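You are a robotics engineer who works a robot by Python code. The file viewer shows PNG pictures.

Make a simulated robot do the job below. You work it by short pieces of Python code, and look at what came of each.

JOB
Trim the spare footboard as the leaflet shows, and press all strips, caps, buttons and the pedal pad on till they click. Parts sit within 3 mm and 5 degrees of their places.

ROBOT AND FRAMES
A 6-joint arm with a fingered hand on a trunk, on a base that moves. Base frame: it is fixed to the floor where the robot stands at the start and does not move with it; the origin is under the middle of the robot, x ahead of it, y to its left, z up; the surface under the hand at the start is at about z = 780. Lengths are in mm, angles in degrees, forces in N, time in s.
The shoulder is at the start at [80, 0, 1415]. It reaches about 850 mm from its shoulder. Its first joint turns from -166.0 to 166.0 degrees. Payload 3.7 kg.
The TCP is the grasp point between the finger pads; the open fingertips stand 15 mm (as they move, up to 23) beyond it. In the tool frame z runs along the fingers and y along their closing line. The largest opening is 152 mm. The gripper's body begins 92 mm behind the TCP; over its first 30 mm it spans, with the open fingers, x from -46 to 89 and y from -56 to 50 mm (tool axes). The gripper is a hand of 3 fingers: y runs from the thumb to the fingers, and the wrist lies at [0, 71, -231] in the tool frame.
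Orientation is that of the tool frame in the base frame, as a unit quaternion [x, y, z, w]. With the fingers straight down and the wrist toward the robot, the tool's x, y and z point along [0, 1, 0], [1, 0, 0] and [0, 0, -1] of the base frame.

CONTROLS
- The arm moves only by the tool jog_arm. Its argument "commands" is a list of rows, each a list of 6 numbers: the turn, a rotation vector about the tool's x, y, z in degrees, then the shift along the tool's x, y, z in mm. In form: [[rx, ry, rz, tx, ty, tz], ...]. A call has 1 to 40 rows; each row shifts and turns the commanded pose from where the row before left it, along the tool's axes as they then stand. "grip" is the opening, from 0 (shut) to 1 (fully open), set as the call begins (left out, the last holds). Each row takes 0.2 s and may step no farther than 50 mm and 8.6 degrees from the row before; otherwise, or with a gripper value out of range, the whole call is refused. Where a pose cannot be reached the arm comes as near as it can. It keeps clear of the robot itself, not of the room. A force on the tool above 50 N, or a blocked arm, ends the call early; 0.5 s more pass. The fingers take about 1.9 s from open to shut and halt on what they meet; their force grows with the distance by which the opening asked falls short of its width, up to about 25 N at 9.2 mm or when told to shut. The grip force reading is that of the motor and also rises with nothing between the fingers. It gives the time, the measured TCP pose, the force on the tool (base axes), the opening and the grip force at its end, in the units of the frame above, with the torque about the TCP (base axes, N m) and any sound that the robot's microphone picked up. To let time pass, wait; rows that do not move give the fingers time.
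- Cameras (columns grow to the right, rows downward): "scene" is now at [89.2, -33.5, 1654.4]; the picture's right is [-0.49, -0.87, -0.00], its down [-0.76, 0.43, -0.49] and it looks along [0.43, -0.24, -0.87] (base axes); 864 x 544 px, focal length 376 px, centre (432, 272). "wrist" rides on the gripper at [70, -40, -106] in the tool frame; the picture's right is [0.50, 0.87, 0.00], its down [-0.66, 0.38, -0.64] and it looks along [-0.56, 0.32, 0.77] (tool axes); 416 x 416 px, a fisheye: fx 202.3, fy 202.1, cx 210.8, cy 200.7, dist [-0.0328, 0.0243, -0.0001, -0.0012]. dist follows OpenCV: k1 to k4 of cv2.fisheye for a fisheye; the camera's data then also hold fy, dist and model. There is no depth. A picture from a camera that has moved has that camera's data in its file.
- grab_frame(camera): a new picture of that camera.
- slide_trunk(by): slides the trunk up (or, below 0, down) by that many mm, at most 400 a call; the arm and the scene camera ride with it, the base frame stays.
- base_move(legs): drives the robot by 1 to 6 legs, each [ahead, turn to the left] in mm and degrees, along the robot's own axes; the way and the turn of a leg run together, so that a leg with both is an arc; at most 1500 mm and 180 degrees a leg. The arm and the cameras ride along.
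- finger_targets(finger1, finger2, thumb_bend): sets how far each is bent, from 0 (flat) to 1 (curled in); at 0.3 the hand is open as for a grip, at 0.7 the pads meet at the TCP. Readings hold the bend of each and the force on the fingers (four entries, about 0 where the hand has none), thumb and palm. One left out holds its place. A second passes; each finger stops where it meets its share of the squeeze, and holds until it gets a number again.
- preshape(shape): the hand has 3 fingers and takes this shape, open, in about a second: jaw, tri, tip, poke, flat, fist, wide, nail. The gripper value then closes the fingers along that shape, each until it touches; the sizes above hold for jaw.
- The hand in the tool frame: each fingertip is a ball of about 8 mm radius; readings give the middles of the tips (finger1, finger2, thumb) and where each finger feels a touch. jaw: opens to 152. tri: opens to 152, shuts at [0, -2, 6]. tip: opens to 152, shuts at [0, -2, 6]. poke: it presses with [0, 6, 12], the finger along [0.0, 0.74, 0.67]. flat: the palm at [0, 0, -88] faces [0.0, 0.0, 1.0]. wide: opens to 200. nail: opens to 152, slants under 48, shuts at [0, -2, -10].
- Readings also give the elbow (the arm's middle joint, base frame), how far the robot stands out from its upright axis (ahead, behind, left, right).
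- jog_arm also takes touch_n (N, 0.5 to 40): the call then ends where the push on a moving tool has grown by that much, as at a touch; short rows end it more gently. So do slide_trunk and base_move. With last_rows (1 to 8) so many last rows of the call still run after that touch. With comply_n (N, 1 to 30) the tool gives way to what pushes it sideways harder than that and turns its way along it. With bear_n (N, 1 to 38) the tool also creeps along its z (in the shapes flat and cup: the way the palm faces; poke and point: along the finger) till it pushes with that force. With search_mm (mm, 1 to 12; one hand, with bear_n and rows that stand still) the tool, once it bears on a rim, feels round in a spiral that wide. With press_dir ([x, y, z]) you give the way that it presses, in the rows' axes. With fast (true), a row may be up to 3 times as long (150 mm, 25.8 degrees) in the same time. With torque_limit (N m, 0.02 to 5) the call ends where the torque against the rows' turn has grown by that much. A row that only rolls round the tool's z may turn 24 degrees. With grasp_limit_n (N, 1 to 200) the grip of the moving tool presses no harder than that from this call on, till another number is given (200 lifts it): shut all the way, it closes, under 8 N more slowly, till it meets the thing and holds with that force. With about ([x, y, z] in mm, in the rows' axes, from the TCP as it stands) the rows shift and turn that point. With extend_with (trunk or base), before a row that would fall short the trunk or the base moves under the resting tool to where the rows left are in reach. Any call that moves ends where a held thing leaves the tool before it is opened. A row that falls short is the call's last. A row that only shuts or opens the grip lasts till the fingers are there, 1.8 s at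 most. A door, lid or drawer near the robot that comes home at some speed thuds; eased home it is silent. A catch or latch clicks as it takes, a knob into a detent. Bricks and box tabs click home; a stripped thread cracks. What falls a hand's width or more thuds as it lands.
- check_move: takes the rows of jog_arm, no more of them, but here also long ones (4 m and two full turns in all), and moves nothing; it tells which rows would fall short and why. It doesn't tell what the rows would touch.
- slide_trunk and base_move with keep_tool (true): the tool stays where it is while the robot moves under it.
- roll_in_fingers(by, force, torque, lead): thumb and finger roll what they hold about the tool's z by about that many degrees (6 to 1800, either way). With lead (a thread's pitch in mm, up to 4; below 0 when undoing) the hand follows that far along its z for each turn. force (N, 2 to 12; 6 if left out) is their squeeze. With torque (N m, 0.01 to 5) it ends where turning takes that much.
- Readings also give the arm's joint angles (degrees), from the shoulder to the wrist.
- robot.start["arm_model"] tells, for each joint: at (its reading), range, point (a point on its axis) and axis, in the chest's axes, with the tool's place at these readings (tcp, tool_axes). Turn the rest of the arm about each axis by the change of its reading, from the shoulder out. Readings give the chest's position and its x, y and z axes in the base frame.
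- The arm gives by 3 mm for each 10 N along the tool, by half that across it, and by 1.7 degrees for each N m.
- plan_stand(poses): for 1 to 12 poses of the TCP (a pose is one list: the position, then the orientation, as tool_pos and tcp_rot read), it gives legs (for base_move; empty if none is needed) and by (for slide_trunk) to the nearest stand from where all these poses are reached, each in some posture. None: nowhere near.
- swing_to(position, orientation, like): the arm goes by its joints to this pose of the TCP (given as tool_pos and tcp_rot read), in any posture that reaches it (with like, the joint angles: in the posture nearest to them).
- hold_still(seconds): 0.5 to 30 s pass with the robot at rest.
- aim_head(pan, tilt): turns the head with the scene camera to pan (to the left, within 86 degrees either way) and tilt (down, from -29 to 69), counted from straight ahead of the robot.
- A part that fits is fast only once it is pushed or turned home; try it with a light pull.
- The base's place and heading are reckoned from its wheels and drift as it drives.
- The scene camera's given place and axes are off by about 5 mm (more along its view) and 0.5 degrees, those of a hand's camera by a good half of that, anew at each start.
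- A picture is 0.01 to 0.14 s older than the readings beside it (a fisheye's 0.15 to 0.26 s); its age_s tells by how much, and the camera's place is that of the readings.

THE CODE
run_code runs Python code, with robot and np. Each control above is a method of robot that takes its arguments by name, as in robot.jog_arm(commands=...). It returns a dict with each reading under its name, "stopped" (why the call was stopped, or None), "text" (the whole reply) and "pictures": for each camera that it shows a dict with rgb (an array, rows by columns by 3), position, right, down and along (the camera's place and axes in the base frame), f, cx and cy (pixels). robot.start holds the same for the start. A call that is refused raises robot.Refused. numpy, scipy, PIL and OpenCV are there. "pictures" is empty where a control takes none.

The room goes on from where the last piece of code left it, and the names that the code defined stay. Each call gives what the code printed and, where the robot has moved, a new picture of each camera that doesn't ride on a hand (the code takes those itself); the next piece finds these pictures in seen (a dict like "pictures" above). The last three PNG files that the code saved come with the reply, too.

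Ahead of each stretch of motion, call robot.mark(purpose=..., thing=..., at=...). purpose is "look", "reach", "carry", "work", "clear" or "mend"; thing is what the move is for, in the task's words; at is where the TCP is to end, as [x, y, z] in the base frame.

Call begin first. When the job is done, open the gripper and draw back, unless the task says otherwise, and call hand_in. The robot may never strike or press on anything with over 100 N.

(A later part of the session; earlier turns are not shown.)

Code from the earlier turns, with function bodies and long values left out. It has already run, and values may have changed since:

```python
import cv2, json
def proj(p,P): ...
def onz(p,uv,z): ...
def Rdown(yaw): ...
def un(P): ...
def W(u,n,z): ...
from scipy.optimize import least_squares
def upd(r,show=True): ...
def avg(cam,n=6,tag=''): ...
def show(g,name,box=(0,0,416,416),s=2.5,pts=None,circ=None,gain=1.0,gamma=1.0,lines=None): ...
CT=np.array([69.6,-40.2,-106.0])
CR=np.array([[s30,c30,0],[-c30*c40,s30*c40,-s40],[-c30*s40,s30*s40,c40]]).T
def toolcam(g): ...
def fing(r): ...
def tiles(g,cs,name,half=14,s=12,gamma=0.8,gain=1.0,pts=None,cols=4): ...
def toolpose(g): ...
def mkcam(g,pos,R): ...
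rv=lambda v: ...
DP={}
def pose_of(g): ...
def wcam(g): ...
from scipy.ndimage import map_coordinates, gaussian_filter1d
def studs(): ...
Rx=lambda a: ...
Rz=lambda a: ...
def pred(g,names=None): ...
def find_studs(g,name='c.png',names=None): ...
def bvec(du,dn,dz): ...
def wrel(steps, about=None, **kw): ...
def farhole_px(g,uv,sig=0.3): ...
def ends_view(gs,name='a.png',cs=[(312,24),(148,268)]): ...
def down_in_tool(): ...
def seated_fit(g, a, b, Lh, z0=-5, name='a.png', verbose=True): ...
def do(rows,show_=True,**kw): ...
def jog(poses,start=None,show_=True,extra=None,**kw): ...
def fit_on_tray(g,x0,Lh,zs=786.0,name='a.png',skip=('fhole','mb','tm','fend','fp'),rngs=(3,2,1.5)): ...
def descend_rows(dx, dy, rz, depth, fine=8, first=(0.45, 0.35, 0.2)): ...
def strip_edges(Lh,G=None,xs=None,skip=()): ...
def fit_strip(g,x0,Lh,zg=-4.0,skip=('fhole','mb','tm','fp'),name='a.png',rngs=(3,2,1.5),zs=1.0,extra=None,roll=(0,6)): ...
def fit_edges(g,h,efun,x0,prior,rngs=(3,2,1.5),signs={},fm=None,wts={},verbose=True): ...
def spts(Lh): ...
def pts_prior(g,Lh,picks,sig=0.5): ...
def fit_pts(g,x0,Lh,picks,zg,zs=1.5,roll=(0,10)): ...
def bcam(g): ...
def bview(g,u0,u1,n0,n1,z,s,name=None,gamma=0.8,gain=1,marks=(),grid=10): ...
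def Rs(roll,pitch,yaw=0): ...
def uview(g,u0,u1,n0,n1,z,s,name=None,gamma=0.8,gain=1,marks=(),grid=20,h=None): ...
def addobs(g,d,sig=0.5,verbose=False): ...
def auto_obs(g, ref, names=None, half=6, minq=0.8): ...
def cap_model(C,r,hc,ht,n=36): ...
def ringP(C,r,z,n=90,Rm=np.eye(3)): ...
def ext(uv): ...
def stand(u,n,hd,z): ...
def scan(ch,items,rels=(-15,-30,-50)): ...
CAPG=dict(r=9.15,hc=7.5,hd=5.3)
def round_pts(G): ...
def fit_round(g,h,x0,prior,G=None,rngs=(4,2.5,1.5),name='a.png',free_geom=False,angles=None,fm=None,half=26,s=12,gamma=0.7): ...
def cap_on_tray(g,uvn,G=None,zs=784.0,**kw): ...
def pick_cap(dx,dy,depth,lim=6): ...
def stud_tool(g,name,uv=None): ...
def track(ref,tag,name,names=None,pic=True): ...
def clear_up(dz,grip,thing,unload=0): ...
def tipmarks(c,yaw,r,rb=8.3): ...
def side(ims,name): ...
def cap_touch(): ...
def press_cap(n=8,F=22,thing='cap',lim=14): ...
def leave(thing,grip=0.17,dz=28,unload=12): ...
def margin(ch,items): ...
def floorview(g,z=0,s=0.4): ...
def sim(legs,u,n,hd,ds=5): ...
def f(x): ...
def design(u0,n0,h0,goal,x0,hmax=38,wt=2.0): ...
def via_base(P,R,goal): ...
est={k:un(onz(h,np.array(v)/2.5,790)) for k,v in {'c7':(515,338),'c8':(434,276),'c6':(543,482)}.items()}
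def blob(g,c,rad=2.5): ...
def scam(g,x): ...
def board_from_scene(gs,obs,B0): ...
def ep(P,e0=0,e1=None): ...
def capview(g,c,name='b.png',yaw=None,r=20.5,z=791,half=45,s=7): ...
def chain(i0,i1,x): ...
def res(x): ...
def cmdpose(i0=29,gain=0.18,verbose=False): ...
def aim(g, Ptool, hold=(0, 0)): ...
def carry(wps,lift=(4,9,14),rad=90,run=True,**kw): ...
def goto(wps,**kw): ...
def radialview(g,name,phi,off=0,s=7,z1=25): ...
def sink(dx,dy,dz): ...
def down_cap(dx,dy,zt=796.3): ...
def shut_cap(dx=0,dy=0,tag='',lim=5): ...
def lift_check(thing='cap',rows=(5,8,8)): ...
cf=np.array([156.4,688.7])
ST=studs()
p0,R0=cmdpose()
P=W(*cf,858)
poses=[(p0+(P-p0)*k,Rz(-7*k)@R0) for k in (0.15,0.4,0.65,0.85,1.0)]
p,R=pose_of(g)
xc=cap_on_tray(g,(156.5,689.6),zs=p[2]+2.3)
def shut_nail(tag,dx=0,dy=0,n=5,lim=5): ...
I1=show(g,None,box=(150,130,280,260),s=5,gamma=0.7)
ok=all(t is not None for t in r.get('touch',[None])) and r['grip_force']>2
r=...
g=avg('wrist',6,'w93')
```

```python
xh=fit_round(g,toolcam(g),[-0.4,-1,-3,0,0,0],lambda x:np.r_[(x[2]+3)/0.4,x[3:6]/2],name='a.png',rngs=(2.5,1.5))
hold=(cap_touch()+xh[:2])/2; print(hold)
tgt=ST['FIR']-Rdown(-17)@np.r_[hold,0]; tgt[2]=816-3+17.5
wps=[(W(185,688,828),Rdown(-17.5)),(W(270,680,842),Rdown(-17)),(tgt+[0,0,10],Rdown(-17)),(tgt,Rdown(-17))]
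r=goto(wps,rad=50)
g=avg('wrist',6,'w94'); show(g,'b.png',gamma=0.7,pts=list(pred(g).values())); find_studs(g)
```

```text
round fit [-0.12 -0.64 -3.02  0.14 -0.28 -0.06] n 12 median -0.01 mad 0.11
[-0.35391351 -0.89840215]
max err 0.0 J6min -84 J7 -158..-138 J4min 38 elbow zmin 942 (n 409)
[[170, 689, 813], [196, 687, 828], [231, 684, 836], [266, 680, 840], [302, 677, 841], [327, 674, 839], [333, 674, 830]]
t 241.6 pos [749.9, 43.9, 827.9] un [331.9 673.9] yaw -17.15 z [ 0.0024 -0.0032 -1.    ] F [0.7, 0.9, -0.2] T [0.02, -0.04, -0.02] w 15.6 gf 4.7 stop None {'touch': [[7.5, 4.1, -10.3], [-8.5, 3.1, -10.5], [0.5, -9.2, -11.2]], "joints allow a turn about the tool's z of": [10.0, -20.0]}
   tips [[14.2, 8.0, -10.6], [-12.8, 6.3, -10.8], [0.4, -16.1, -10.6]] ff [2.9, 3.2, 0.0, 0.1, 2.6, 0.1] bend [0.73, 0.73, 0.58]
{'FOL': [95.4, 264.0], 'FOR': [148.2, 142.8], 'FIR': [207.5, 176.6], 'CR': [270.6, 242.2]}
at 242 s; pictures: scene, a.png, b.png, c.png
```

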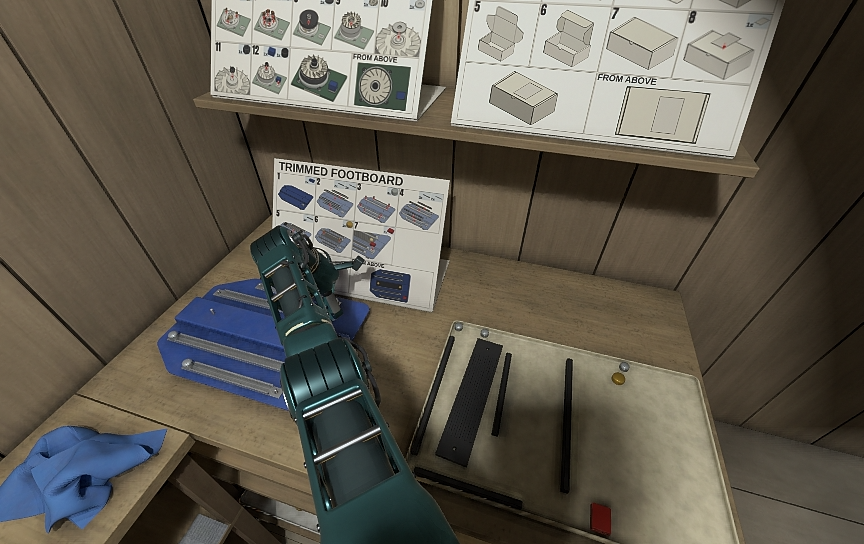

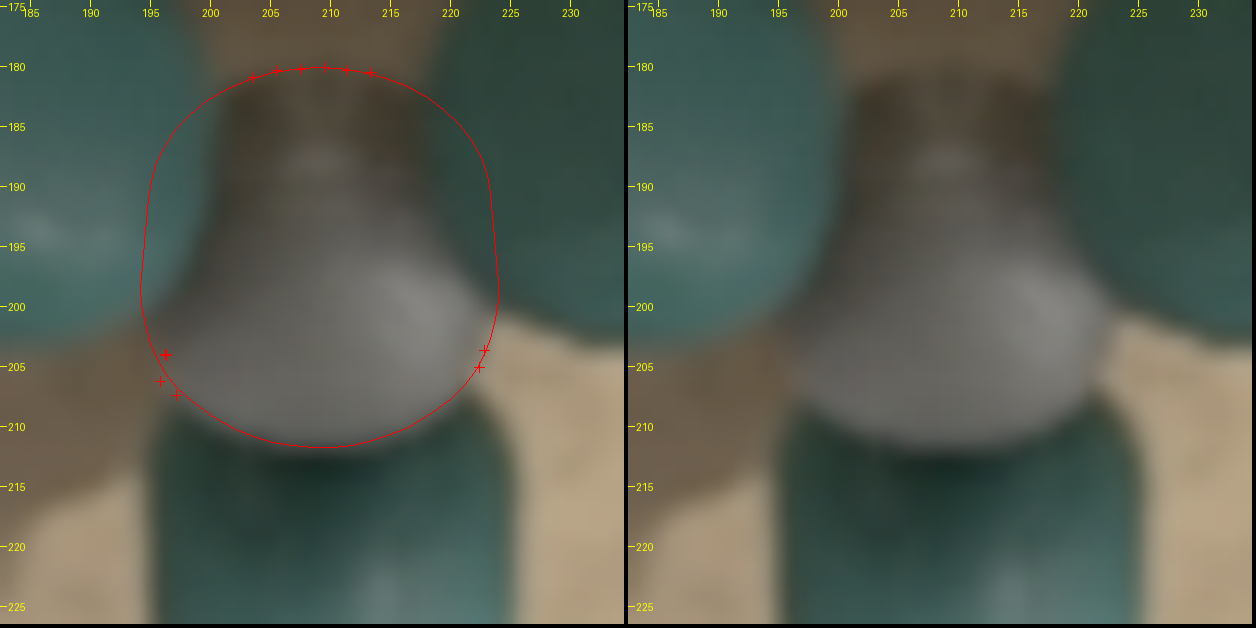

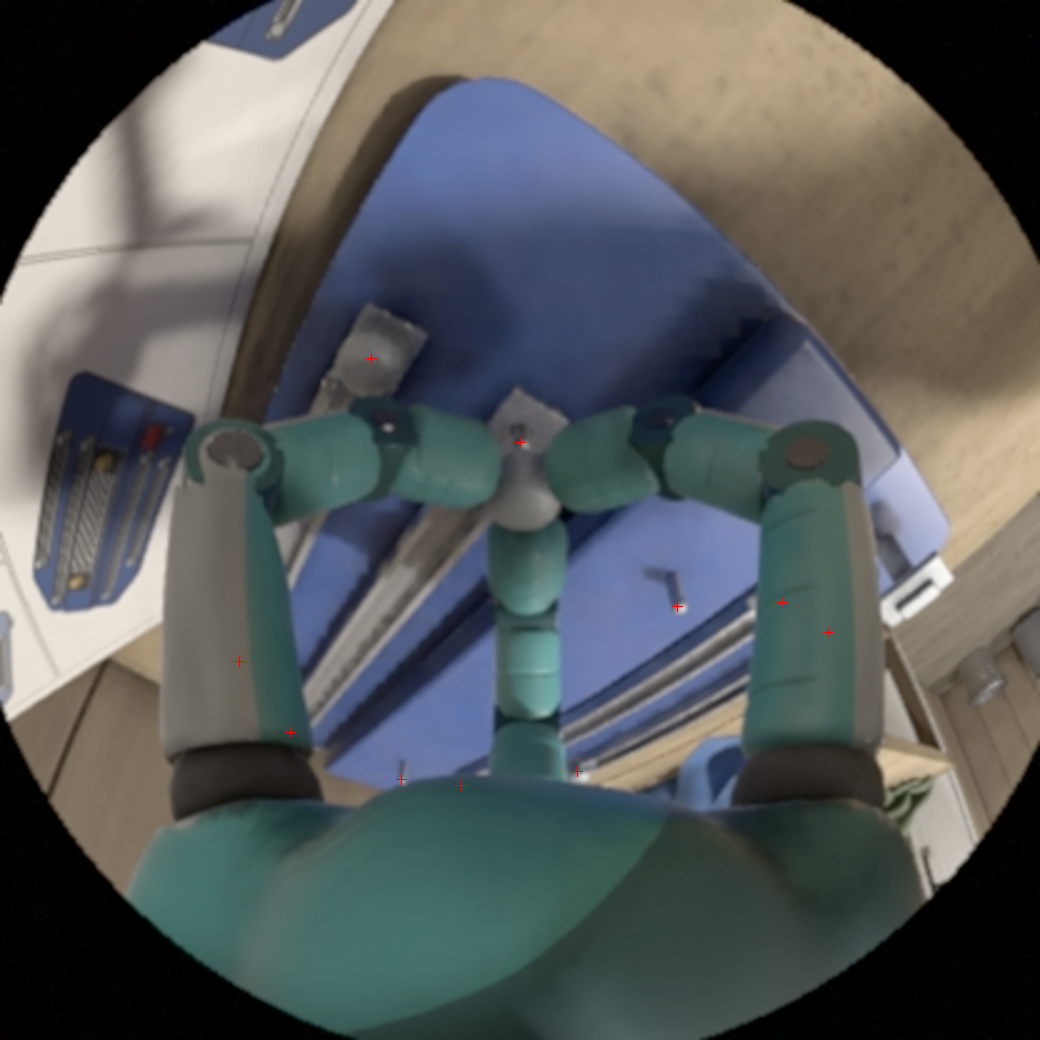

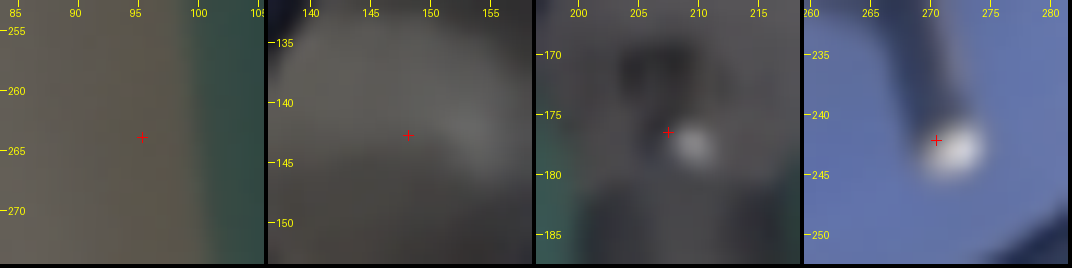

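```python
pr=pred(g); print(pr['CL']); tiles(g,[pr['CL'],pr['FIR']],'c.png',half=9,s=20,pts=[pr['CL'],pr['FIR']],gamma=0.6)
addobs(g,{'FIR':(208.2,177.2,0.4),'CR':(271.6,242.7)})
s=stud_tool(g,'FIR',(208.2,177.2)); g94=g; print(cap_touch()); hold=np.array([-0.2,-0.7]); d=aim(g,s,hold); print(d)
```

```text
[160.11402834 311.21543597]
res {'FIR': [0.1, -0.1], 'CR': [-0.3, -0.0]} DP [ 0.4  -0.03 -0.32 -0.01  0.   -0.03]
stud in tool [-0.97 -1.04 14.84] direct [-1.05 -1.05 14.84]
[-0.25561224 -0.31020408]
seen [-1.  -1.  14.8] from commanded [-0.6 -0.7 15.9]
[-0.43603161  0.01936574 15.86082269]
at 242 s; pictures: c.png
```

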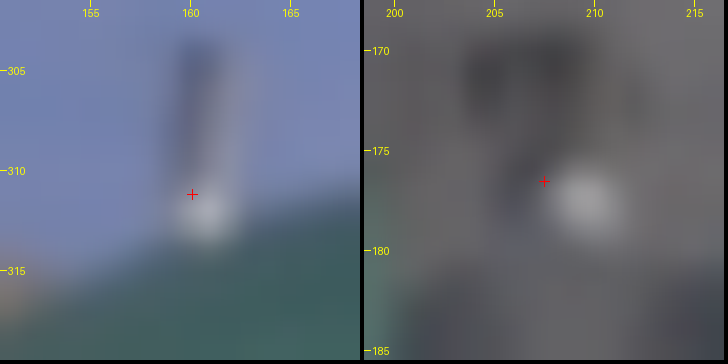

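```python
r=sink(-0.5,-0.1,12.3)
g,s=track(g94,'w95','FIR',['CR'],pic=False); print(cap_touch()); d=aim(g,s,hold); print(d)
def stripline(g,name,sgn):
    c=studs()[name]; h=wcam(g); z=-6.3
    return [proj(h,np.array([c+bvec(a*sgn,b,z) for a,b in ((30,-9.4),(-11,-9.4),(-11,9.4),(30,9.4))]))]
show(g,'b.png',box=(150,130,300,280),s=6,gamma=0.7,lines=stripline(g,'FIR',1),pts=[pred(g)['CR']])
show(g94,'c.png',box=(150,130,300,280),s=6,gamma=0.7,lines=stripline(g94,'FIR',1),pts=[pred(g94)['CR']])
```

```text
t 242.8 pos [749.1, 44.6, 817.8] un [332.2 672.9] yaw -17.41 z [ 0.004 -0.002 -1.   ] F [-0.2, 0.5, -0.6] T [0.01, -0.03, 0.02] w 15.7 gf 4.8 stop None {'touch': [[7.6, 4.0, -10.7], [-7.9, 3.9, -10.9], [-0.6, -10.1, -12.8]], "joints allow a turn about the tool's z of": [10.0, -20.0]}
{'CR': (275.19, 253.69)}
res {'CR': [-0.3, -0.1]} DP [ 0.82  0.13 -0.47 -0.01 -0.01 -0.02]
stud in tool [-0.23 -1.04  3.51] 
[-0.11841501 -0.94567354]
seen [-0.2 -1.   3.5] from commanded [-0.3 -0.5  3.9]
[-0.0920617   0.18536214  3.85772837]
at 243 s; pictures: scene, b.png, c.png
```

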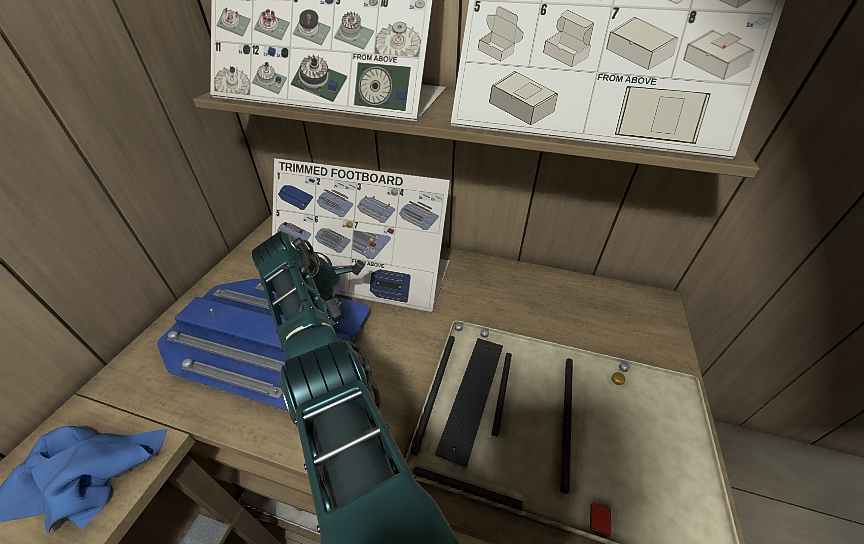

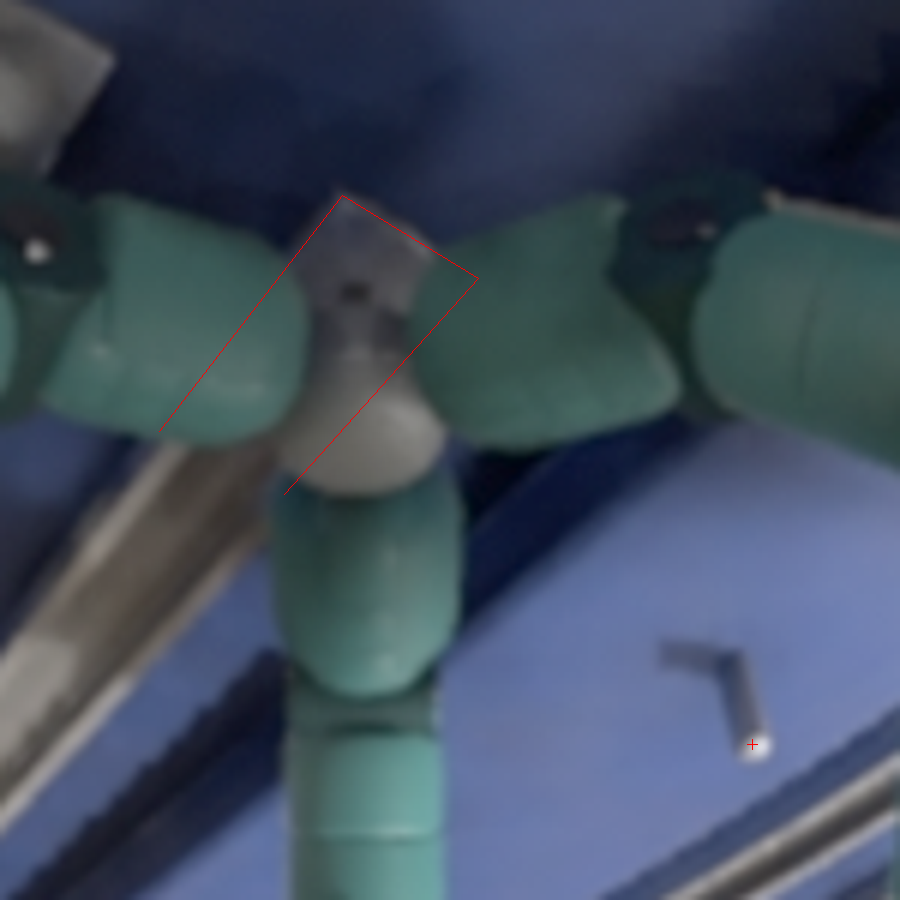

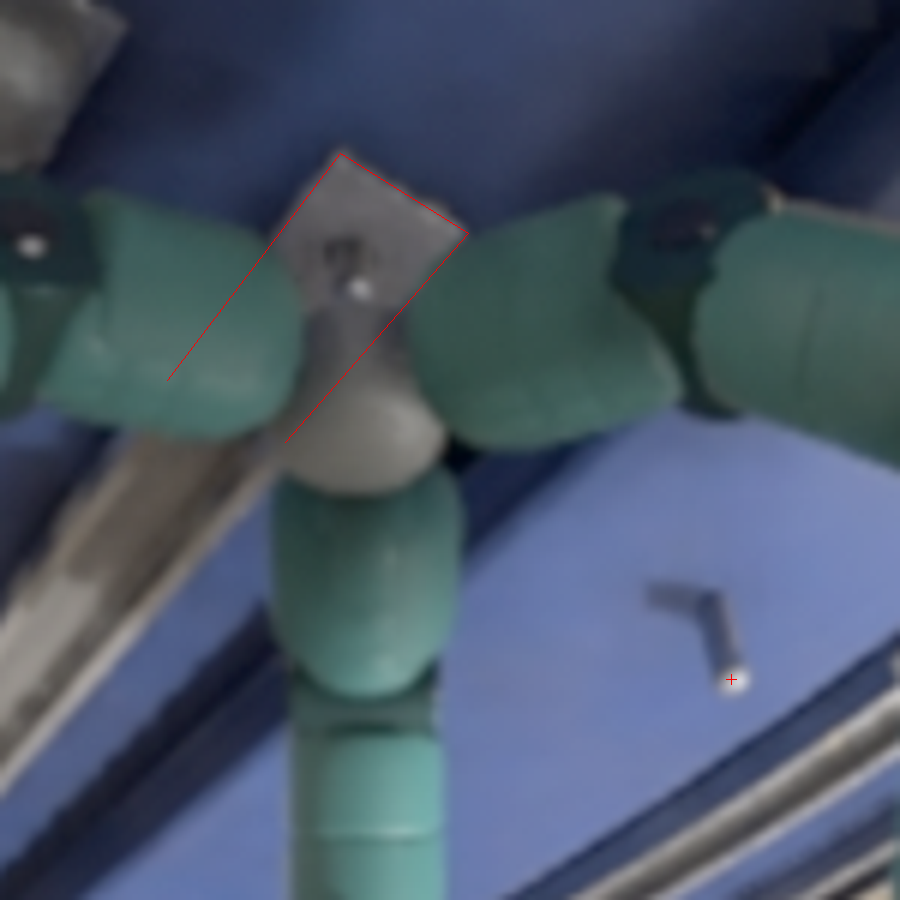

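```python
g95=g
r=do([[0]*6]*7,bear_n=4); fing(r)
g,s=track(g95,'w96','FIR',['CR'],pic=False); print(cap_touch())
show(g,'b.png',box=(150,130,300,280),s=6,gamma=0.7,lines=stripline(g,'FIR',1),pts=[pred(g)['CR']])
```

```text
t 244.7 pos [749.1, 46.1, 810.0] un [333.6 672.3] yaw -17.25 z [ 0.0068 -0.0025 -1.    ] F [-0.4, 0.6, 2.8] T [0.02, -0.04, 0.04] w 16.3 gf 4.6 stop None {'mean force': [-0.47, 0.3, 1.29], 'touch': [[6.8, 4.0, -11.6], [-10.5, 4.9, -9.8], [0.4, -10.2, -12.6]], "joints allow a turn about the tool's z of": [10.0, -30.0]}
   tips [[14.2, 8.0, -10.6], [-13.0, 7.5, -11.3], [-0.2, -15.6, -10.8]] ff [3.0, 5.5, 0.0, 0.0, 4.1, 0.0] bend [0.73, 0.73, 0.58]
{'CR': (277.07, 261.6)}
res {'CR': [-0.2, -0.2]} DP [ 0.6   0.04 -0.51 -0.01 -0.01 -0.01]
stud in tool [ 0.35 -1.53 -4.26] 
[-2.10891735 -0.52696683]
at 245 s; pictures: scene, b.png
```

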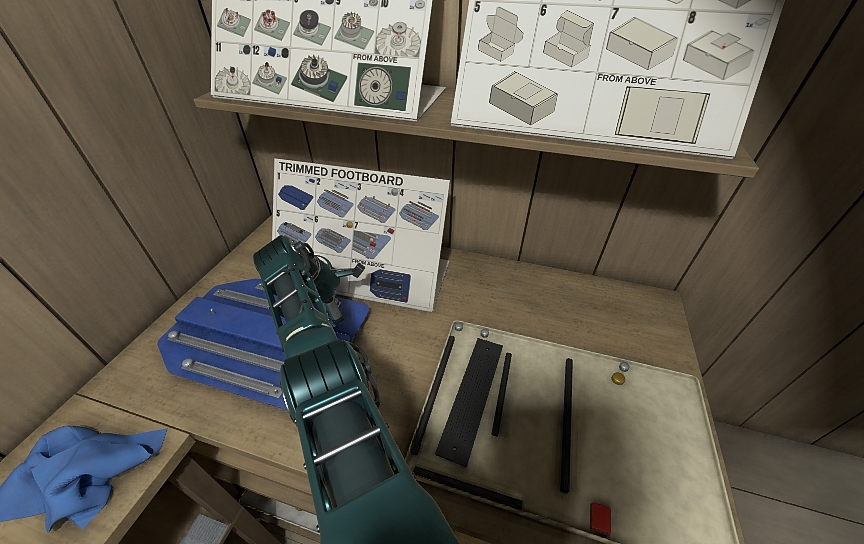

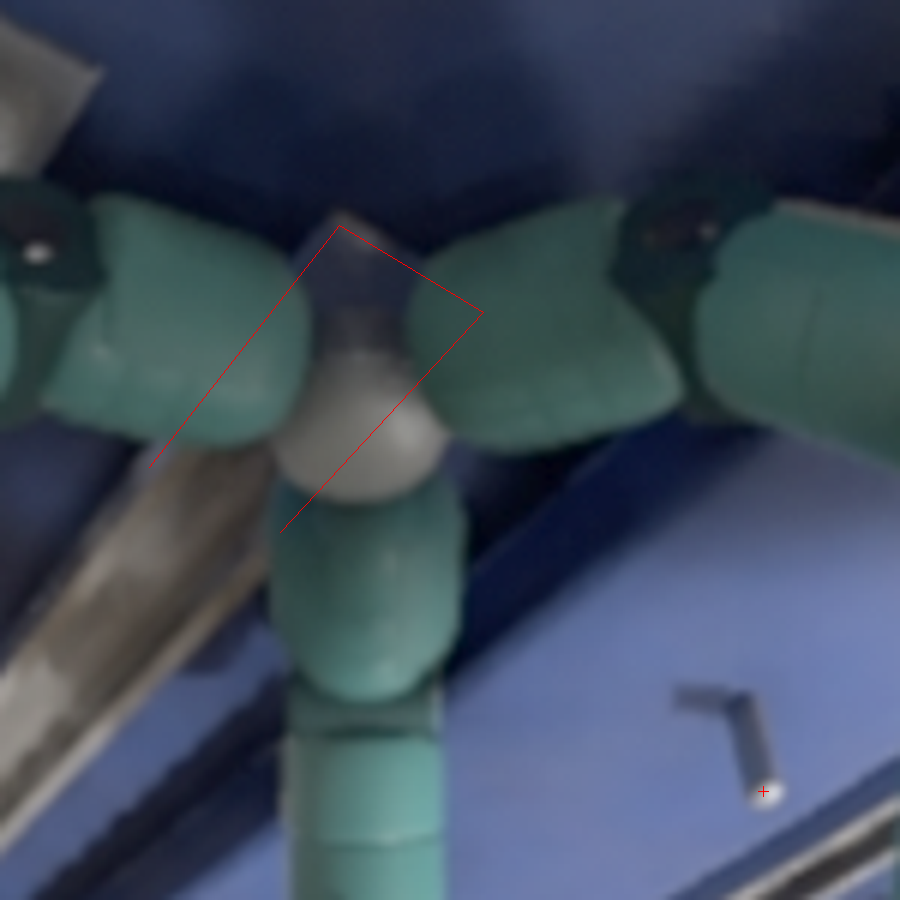

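```python
g96=g
r=do([[0]*6]*2,grip=0.14); fing(r)
g,s=track(g96,'w97','FIR',['CR'],pic=False)
p,R=pose_of(g); sb=R.T@(studs()['FIR']-[0,0,6.3]-p); print(sb)
x=fit_round(g,toolcam(g),[*sb,0,0,0],lambda x:np.r_[(x[:2]-sb[:2])/0.6,x[3:6]/3],name='a.png',rngs=(4,2.5,1.5))
show(g,'b.png',box=(150,130,300,280),s=6,gamma=0.7,lines=stripline(g,'FIR',1),pts=[pred(g)['CR']])
```

```text
t 245.7 pos [748.6, 46.2, 809.5] un [333.5 671.8] yaw -17.25 z [ 0.008  -0.0041 -1.    ] F [-2.5, 1.1, 3.6] T [-0.03, -0.09, 0.02] w 19.7 gf 0.1 stop None {'mean force': [-1.37, 0.88, 2.41], 'touch': [None, [-12.6, 5.9, -6.4], [2.3, -43.1, -9.4]], "joints allow a turn about the tool's z of": [10.0, -30.0]}
   tips [[14.0, 8.0, -9.3], [-14.7, 7.7, -13.0], [0.4, -16.7, -12.8]] ff [0.1, 1.1, 0.0, 0.1, 3.6, 0.1] bend [0.72, 0.72, 0.57]
{'CR': (276.55, 262.31)}
res {'CR': [-0.2, -0.1]} DP [ 0.44  0.09 -0.28 -0.01 -0.   -0.01]
stud in tool [ 0.45 -2.31 -5.12] 
[ 0.4443895  -2.2606252   1.17944635]
round fit [ 0.43 -2.61  6.53 -0.66 -0.46  0.1 ] n 14 median -0.03 mad 0.22
at 246 s; pictures: scene, a.png, b.png
```

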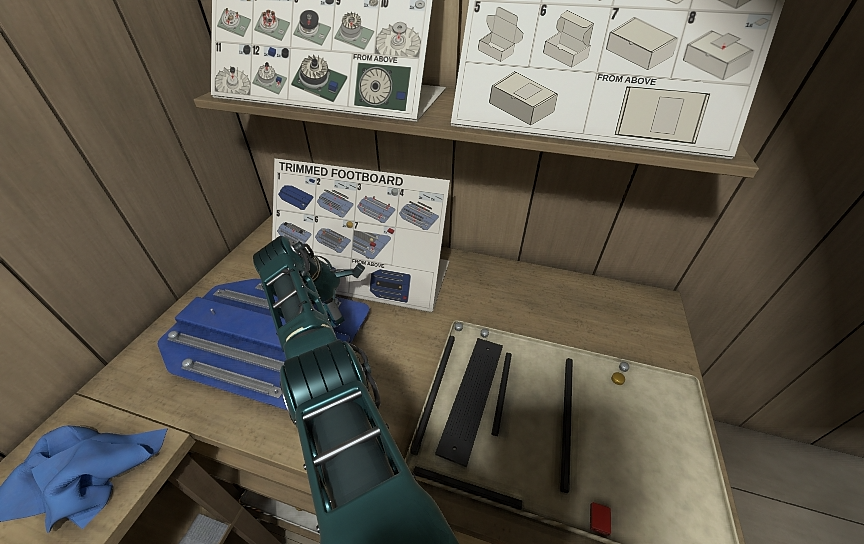

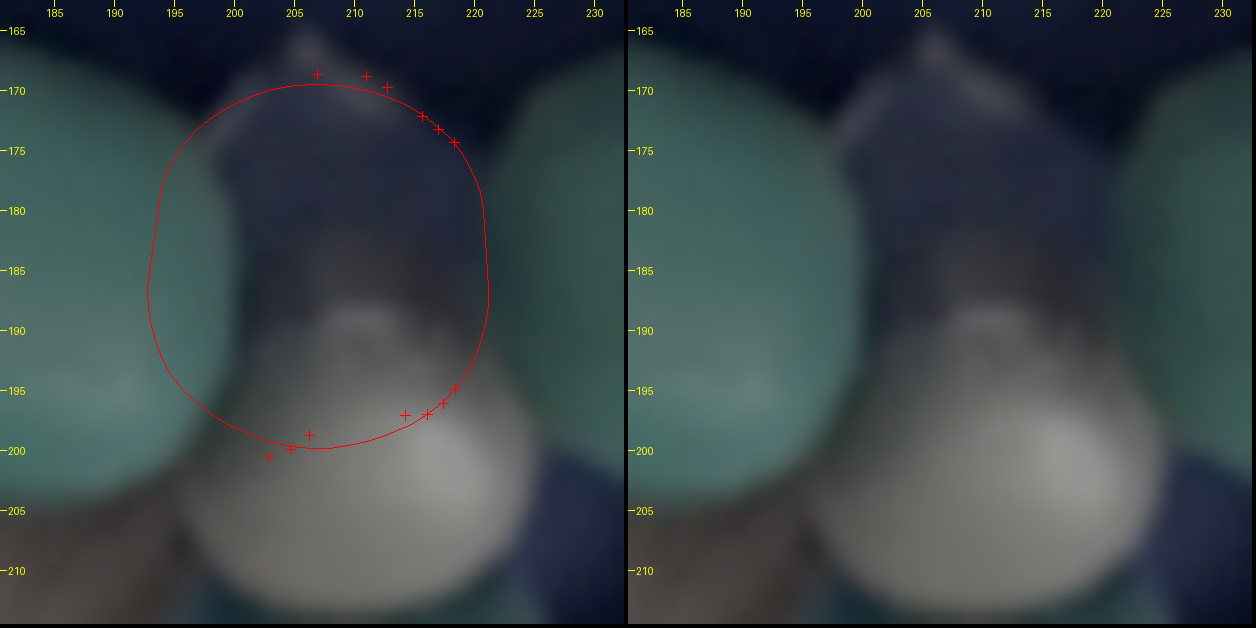

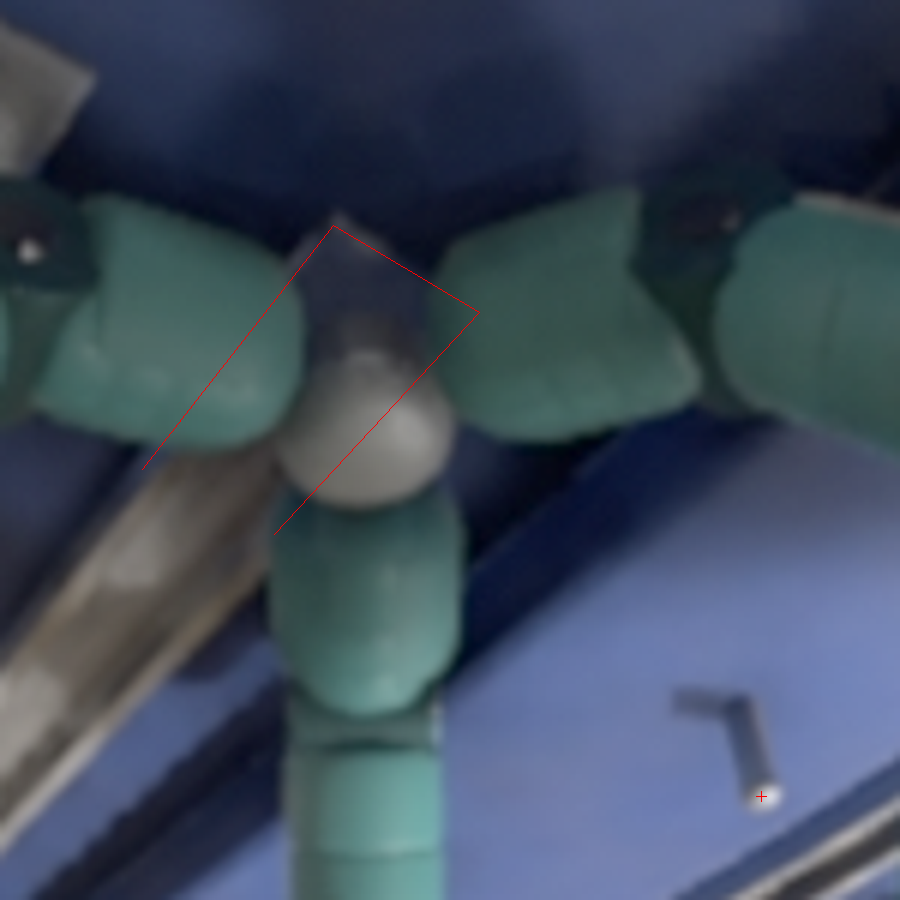

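```python
g97=g
def lm_track(g0,g1,lms,half=4.0,rng=4,verbose=True):
    # lms: {name:(uv in g0, world z)} ; returns translation of the tool for g1 that fits the tracked landmarks
    A=cv2.cvtColor(g0['rgb'],cv2.COLOR_RGB2GRAY).astype(np.float32); B=cv2.cvtColor(g1['rgb'],cv2.COLOR_RGB2GRAY).astype(np.float32); h0=wcam(g0); h1=wcam(g1); P={}; O={}
    gx=np.arange(-half,half+.1,0.5)
    for k,(uv,z) in lms.items():
        P[k]=onz(h0,uv,z); c=proj(h1,P[k]); T=map_coordinates(A,np.meshgrid(uv[1]+gx,uv[0]+gx,indexing='ij'),order=3); T-=T.mean(); best=(-2,None)
        for dx in np.arange(-rng,rng+.1,0.25):
            for dy in np.arange(-rng,rng+.1,0.25):
                Q=map_coordinates(B,np.meshgrid(c[1]+dy+gx,c[0]+dx+gx,indexing='ij'),order=1); Q=Q-Q.mean(); s_=(T*Q).sum()/np.sqrt((T*T).sum()*(Q*Q).sum()+1e-9)
                if s_>best[0]: best=(s_,c+[dx,dy])
        if verbose: print(k,'q %.2f'%best[0],(best[1]-c).round(2))
        if best[0]>0.75: O[k]=best[1]
    p,R=toolpose(g1)
    def f(x):
        R_=rv(x[3:])@R; h=mkcam(g1,p+x[:3]+R_@CT,R_@CR); return np.r_[np.concatenate([proj(h,P[k])-O[k] for k in O])/0.35,x[:3]/1.0,x[3:]/0.14]
    s_=least_squares(f,np.zeros(6),loss='soft_l1'); DP[g1['id']]=s_.x; print('DP',s_.x.round(2),'res',(s_.fun[:-6]*0.35).round(1))
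zb=studs()['FIR'][2]-6.3
show(g94,'c.png',box=(120,100,340,280),s=5,gamma=0.6,pts=[(207,155.5),(170.3,133.2),(148,121.5),(271.6,242.7),(268.5,230),(318.5,125.5)])
lms={'corner':((207,155.5),zb),'FORc':((170.3,133.2),zb),'FORd':((148,121.5),zb),'CR':((271.6,242.7),studs()['CR'][2]),'CRb':((268.5,230),822.),'tun':((318.5,125.5),808.)}
for gg in (g95,g96,g97):
    lm_track(g94,gg,lms); stud_tool(gg,'FIR')
```

```text
corner q 0.96 [ 0.25 -0.5 ]
FORc q 0.98 [0.75 0.5 ]
FORd q 0.94 [ 1.25 -0.25]
CR q 0.99 [0.   0.25]
CRb q 0.99 [0.  0.5]
tun q 0.96 [-1.75 -1.  ]
DP [ 0.84 -0.13  0.44 -0.22 -0.05 -0.  ] res [ 0.1  0.3 -0.1 -0.6 -0.5  0.2 -0.  -0.7 -0.  -0.8  1.2  1. ]
stud in tool [-0.47 -0.68  4.21] 
corner q 0.97 [ 0.25 -2.  ]
FORc q 0.97 [ 0.75 -0.5 ]
FORd q 0.96 [ 1.   -1.25]
CR q 0.99 [0.25 0.  ]
CRb q 0.99 [0.25 0.5 ]
tun q 0.98 [-0.5 -0.5]
DP [ 0.69  0.3   0.01 -0.17 -0.1   0.07] res [ 0.2  1.3 -0.1 -0.3 -0.3  0.4 -0.1 -0.5 -0.1 -0.9  0.5  0.1]
stud in tool [ 0.66 -1.43 -3.81] 
corner q 0.98 [ 0.75 -1.5 ]
FORc q 0.98 [1.5 0.5]
FORd q 0.96 [ 2.  -0.5]
CR q 0.99 [0.25 0.  ]
CRb q 0.99 [0.25 0.25]
tun q 0.98 [-0.75 -0.25]
DP [ 1.   -0.14  0.69 -0.2  -0.08  0.04] res [ 0.1  1.2 -0.2 -0.8 -0.5  0.3  0.  -0.7 -0.  -0.8  0.5  0.3]
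stud in tool [ 0.41 -1.71 -4.16]
at 246 s; pictures: c.png
```

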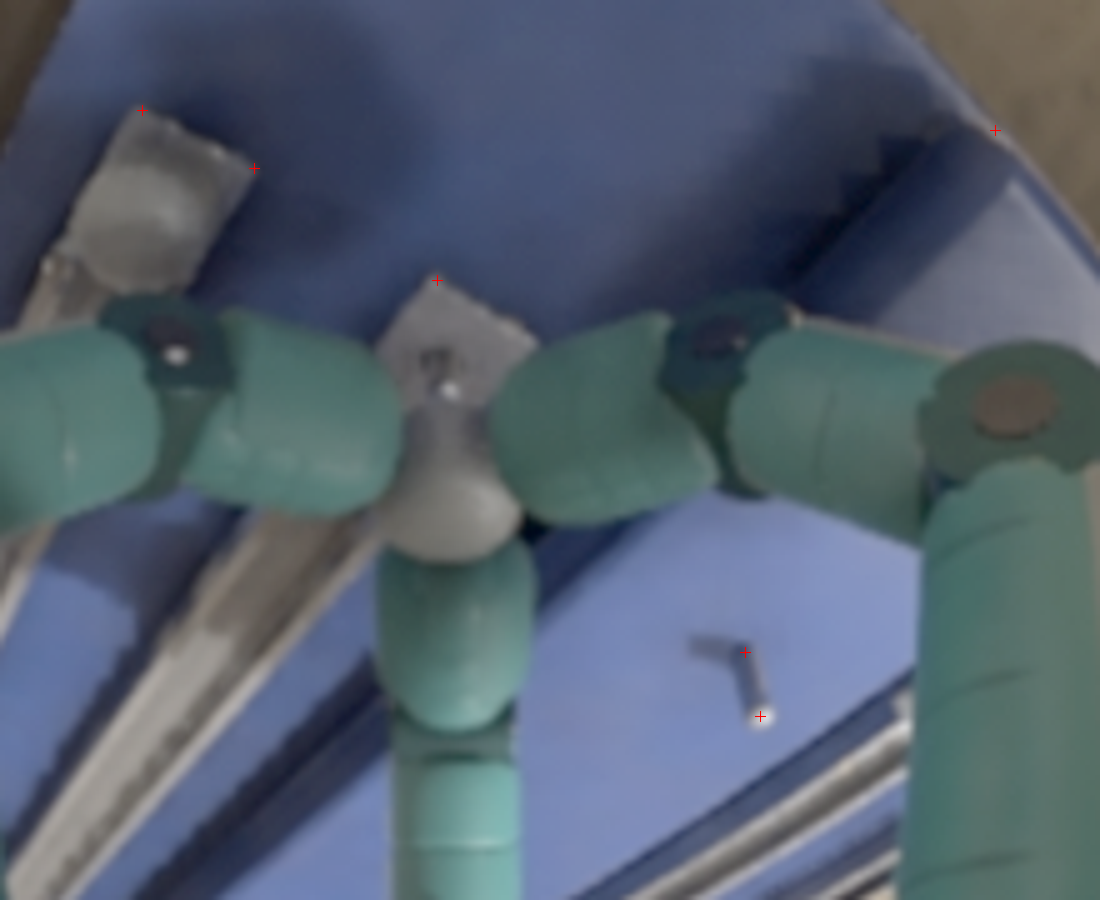

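```python
d=aim(g97,[0.4,-1.7,-4.2],(0,0)); print(d)
r=do([[0,0,0,0.3,-0.5,-4],[0,0,0,0,-0.3,-3.2]]); fing(r)
g=avg('wrist',5,'w98'); lm_track(g94,g,lms,verbose=False); s=stud_tool(g,'FIR')
def capmodel(g,name,dz=0):
    p,R=pose_of(g); sb=R.T@(studs()[name]-[0,0,6.3-dz]-p); uv=proj(toolcam(g),sb+round_pts(CAPG)); hull=uv[cv2.convexHull(uv.astype(np.float32),returnPoints=False)[:,0]]; return np.vstack([hull,hull[:1]])
show(g,'b.png',box=(165,145,255,235),s=10,gamma=0.6,lines=[capmodel(g,'FIR',0),capmodel(g,'FIR',6)])
```

```text
seen [ 0.4 -1.7 -4.2] from commanded [-0.2 -0.5 -4.7]
[-0.16959473 -0.48219867 -4.65782245]
t 246.6 pos [749.8, 43.8, 815.1] un [331.8 673.8] yaw -17.25 z [ 0.0024 -0.0032 -1.    ] F [0.0, -0.1, 0.4] T [0.01, 0.01, -0.02] w 21.1 gf 0.0 stop None {"joints allow a turn about the tool's z of": [10.0, -20.0]}
   tips [[15.4, 8.6, -9.8], [-14.9, 8.4, -10.8], [0.3, -18.7, -10.1]] ff [0.0, 0.0, 0.0, 0.0, 0.0, 0.1] bend [0.71, 0.71, 0.56]
DP [ 0.33  0.06 -0.11 -0.14 -0.05  0.03] res [-0.2  0.9 -0.4 -0.5  0.1  0.2  0.2 -1.  -0.1 -1.   1.2  0.4]
stud in tool [-0.95 -0.54  1.23]
at 247 s; pictures: scene, b.png
```

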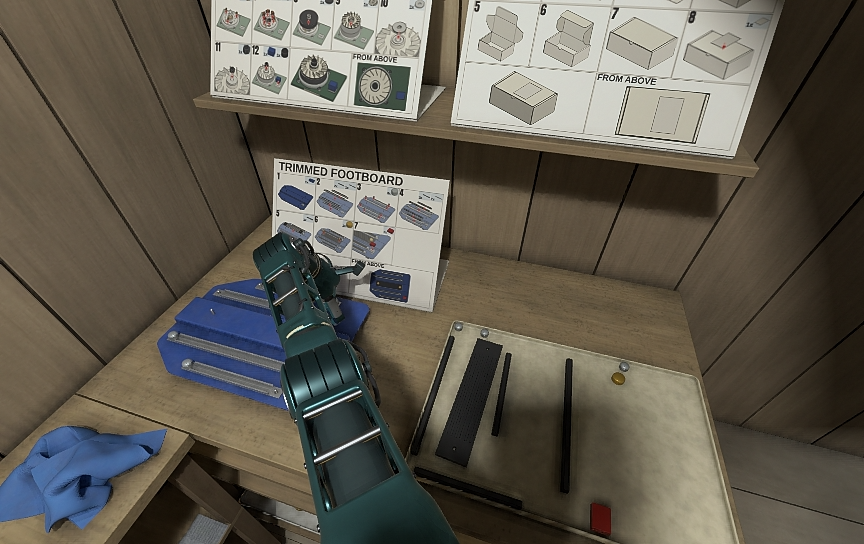

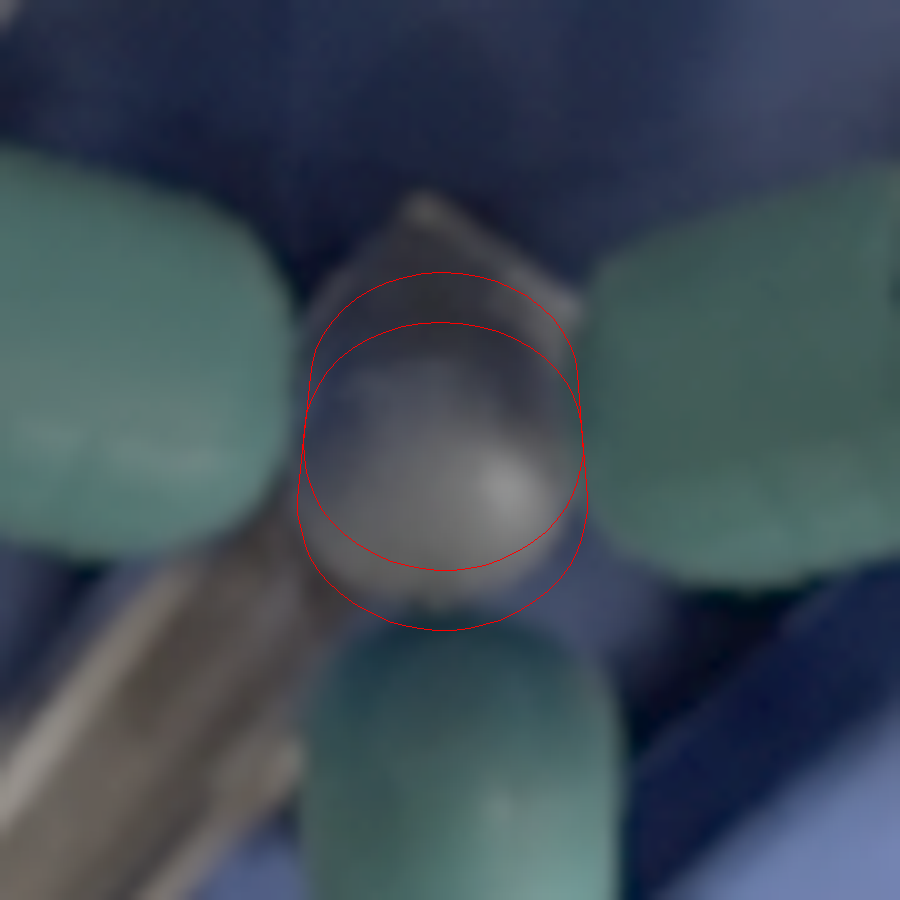

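```python
robot.mark(purpose='work',thing='cap',at=[750,45,815])
r=do([[0,0,0,-0.5,-0.2,-5.5]]); 
r=do([[0]*6]*2,grip=0,grasp_limit_n=10); fing(r)
r=do([[0]*6]*8,bear_n=22); fing(r)
g=avg('wrist',5,'w99'); lm_track(g94,g,lms,verbose=False); s=stud_tool(g,'FIR')
show(g,'b.png',box=(150,130,300,280),s=6,gamma=0.6,lines=[capmodel(g,'FIR',0)])
```

```text
t 247.3 pos [752.0, 45.6, 821.0] un [334.3 675.2] yaw -17.09 z [ 0.0024 -0.0032 -1.    ] F [0.4, 0.0, 0.3] T [0.0, -0.01, 0.03] w 21.5 gf 0.1 stop None {"joints allow a turn about the tool's z of": [10.0, -20.0]}
t 248.8 pos [751.6, 45.8, 820.9] un [334.3 674.7] yaw -17.09 z [ 0.0024 -0.0032 -1.    ] F [-0.3, 0.1, -0.2] T [0.0, 0.0, 0.01] w 0.0 gf 9.4 stop None {'mean force': [-0.18, 0.16, 0.22], "joints allow a turn about the tool's z of": [10.0, -20.0]}
   tips [[5.4, 3.6, -8.5], [-5.4, 2.9, -8.7], [-0.5, -7.2, -10.0]] ff [0.1, 0.1, 0.0, 0.0, 0.0, 0.0] bend [0.75, 0.75, 0.89]
t 250.5 pos [750.4, 44.1, 817.2] un [332.3 674.3] yaw -17.16 z [ 0.0184 -0.0013 -0.9998] F [-6.6, -1.0, 22.0] T [0.06, 0.03, 0.02] w 0.0 gf 10.0 stop None {'mean force': [-4.43, -1.36, 15.51], 'touch': [None, [-3.2, 0.8, -5.4], None], "joints allow a turn about the tool's z of": [10.0, -30.0], 'heard': 'snap'}
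   tips [[6.1, 3.6, -10.5], [-5.8, 3.4, -10.0], [0.6, -6.7, -11.5]] ff [0.0, 33.3, 0.1, 0.0, 0.0, 0.1] bend [0.75, 0.76, 0.9]
DP [ 0.39  1.04  0.1  -0.03 -0.06  0.06] res [ 1.   0.4  0.2 -0.3 -0.6  0.4 -0.1  0.  -0.4 -0.2  0.1 -0.3]
stud in tool [ 0.45 -0.46  3.27]
at 251 s; pictures: scene, b.png
```

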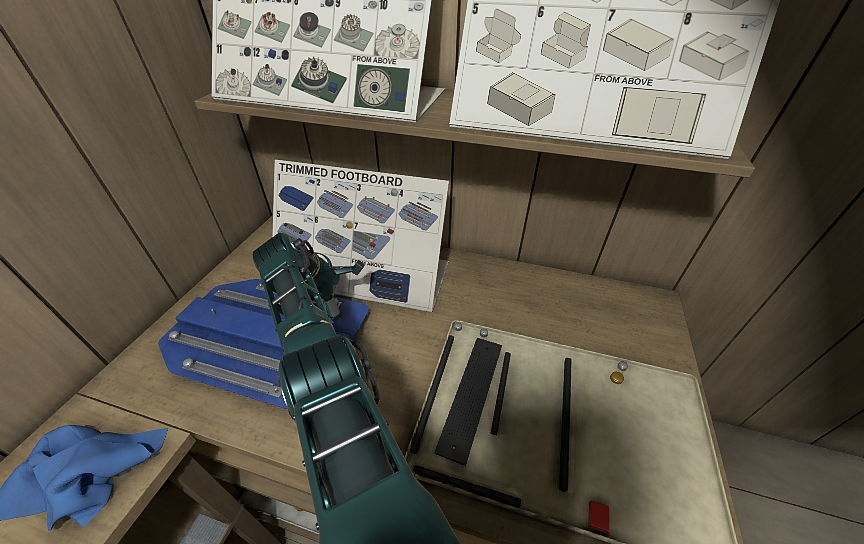

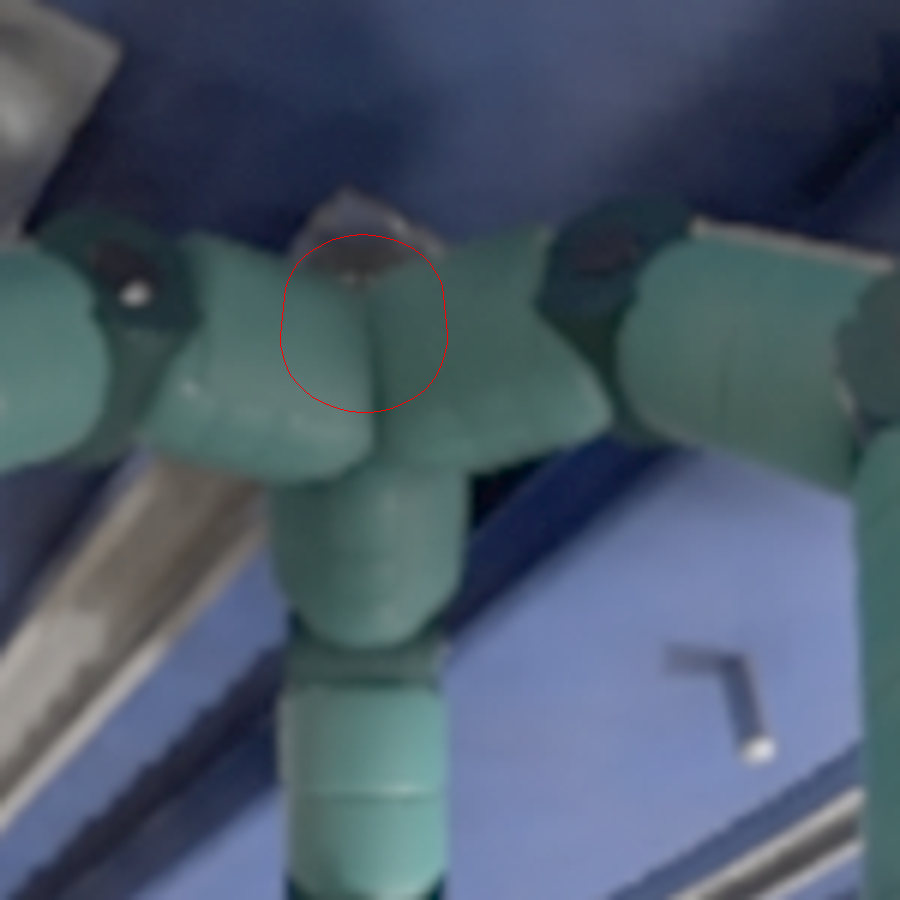

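```python
r=clear_up(26,0.068,'cap',unload=14)
est['c6']=np.array([-298.0,754.5]); pre=W(*est['c6'],824)
robot.mark(purpose='reach',thing='cap',at=[float(v) for v in W(*est['c6'],792).round(0)])
wps=[(W(250,690,850),Rdown(-26)),(W(0,725,846),Rdown(-52)),(W(-220,748,840),Rdown(-78)),(pre+[0,0,6],Rdown(-84)),(pre,Rdown(-84))]
r=goto(wps)
g=avg('wrist',6,'w100'); xc=cap_on_tray(g,est['c6']); p,R=pose_of(g); cc=un(p+R@xc[:3]); d=aim(g,xc[:3])
uview(g,-380,-250,690,790,791,7,'b.png',grid=10,marks=[cc,(-332,734)])
```

```text
t 252.0 pos [750.4, 45.0, 844.1] un [333.1 673.9] yaw -17.31 z [ 0.0024 -0.0032 -1.    ] F [0.0, -0.6, -0.1] T [-0.03, 0.01, 0.02] w 9.5 gf 0.0 stop None {"joints allow a turn about the tool's z of": [10.0, -20.0]}
max err 0.0 J6min -95 J7 -146..-138 J4min 48 elbow zmin 946 (n 441)
[[313, 678, 846], [278, 685, 848], [237, 691, 849], [196, 697, 849], [155, 703, 848], [114, 709, 848], [72, 715, 847], [31, 720, 846], [-10, 725, 846], [-52, 730, 845], [-93, 735, 843], [-134, 739, 842], [-176, 743, 841], [-217, 747, 839], [-259, 751, 835], [-287, 754, 831], [-298, 754, 824]]
t 256.5 pos [580.3, -568.9, 819.9] un [-298.6  755.8] yaw -83.81 z [-0.0021  0.0019 -1.    ] F [-0.3, -0.7, 0.2] T [-0.03, -0.04, -0.01] w 9.5 gf 0.1 stop None {"joints allow a turn about the tool's z of": [40.0, -30.0]}
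   tips [[11.1, 7.1, -8.8], [-12.5, 7.5, -10.1], [0.3, -12.6, -10.3]] ff [0.0, 0.0, 0.0, 0.1, 0.0, 0.0] bend [0.73, 0.73, 0.6]
round fit [-0.84  1.54 36.38  0.14 -0.06  0.  ] n 29 median 0.53 mad 0.72
  world [-296.1  755.3]
seen [-0.8  1.5 36.4] from commanded [-1.5  1.5 38. ]
at 257 s; pictures: scene, a.png, b.png
```

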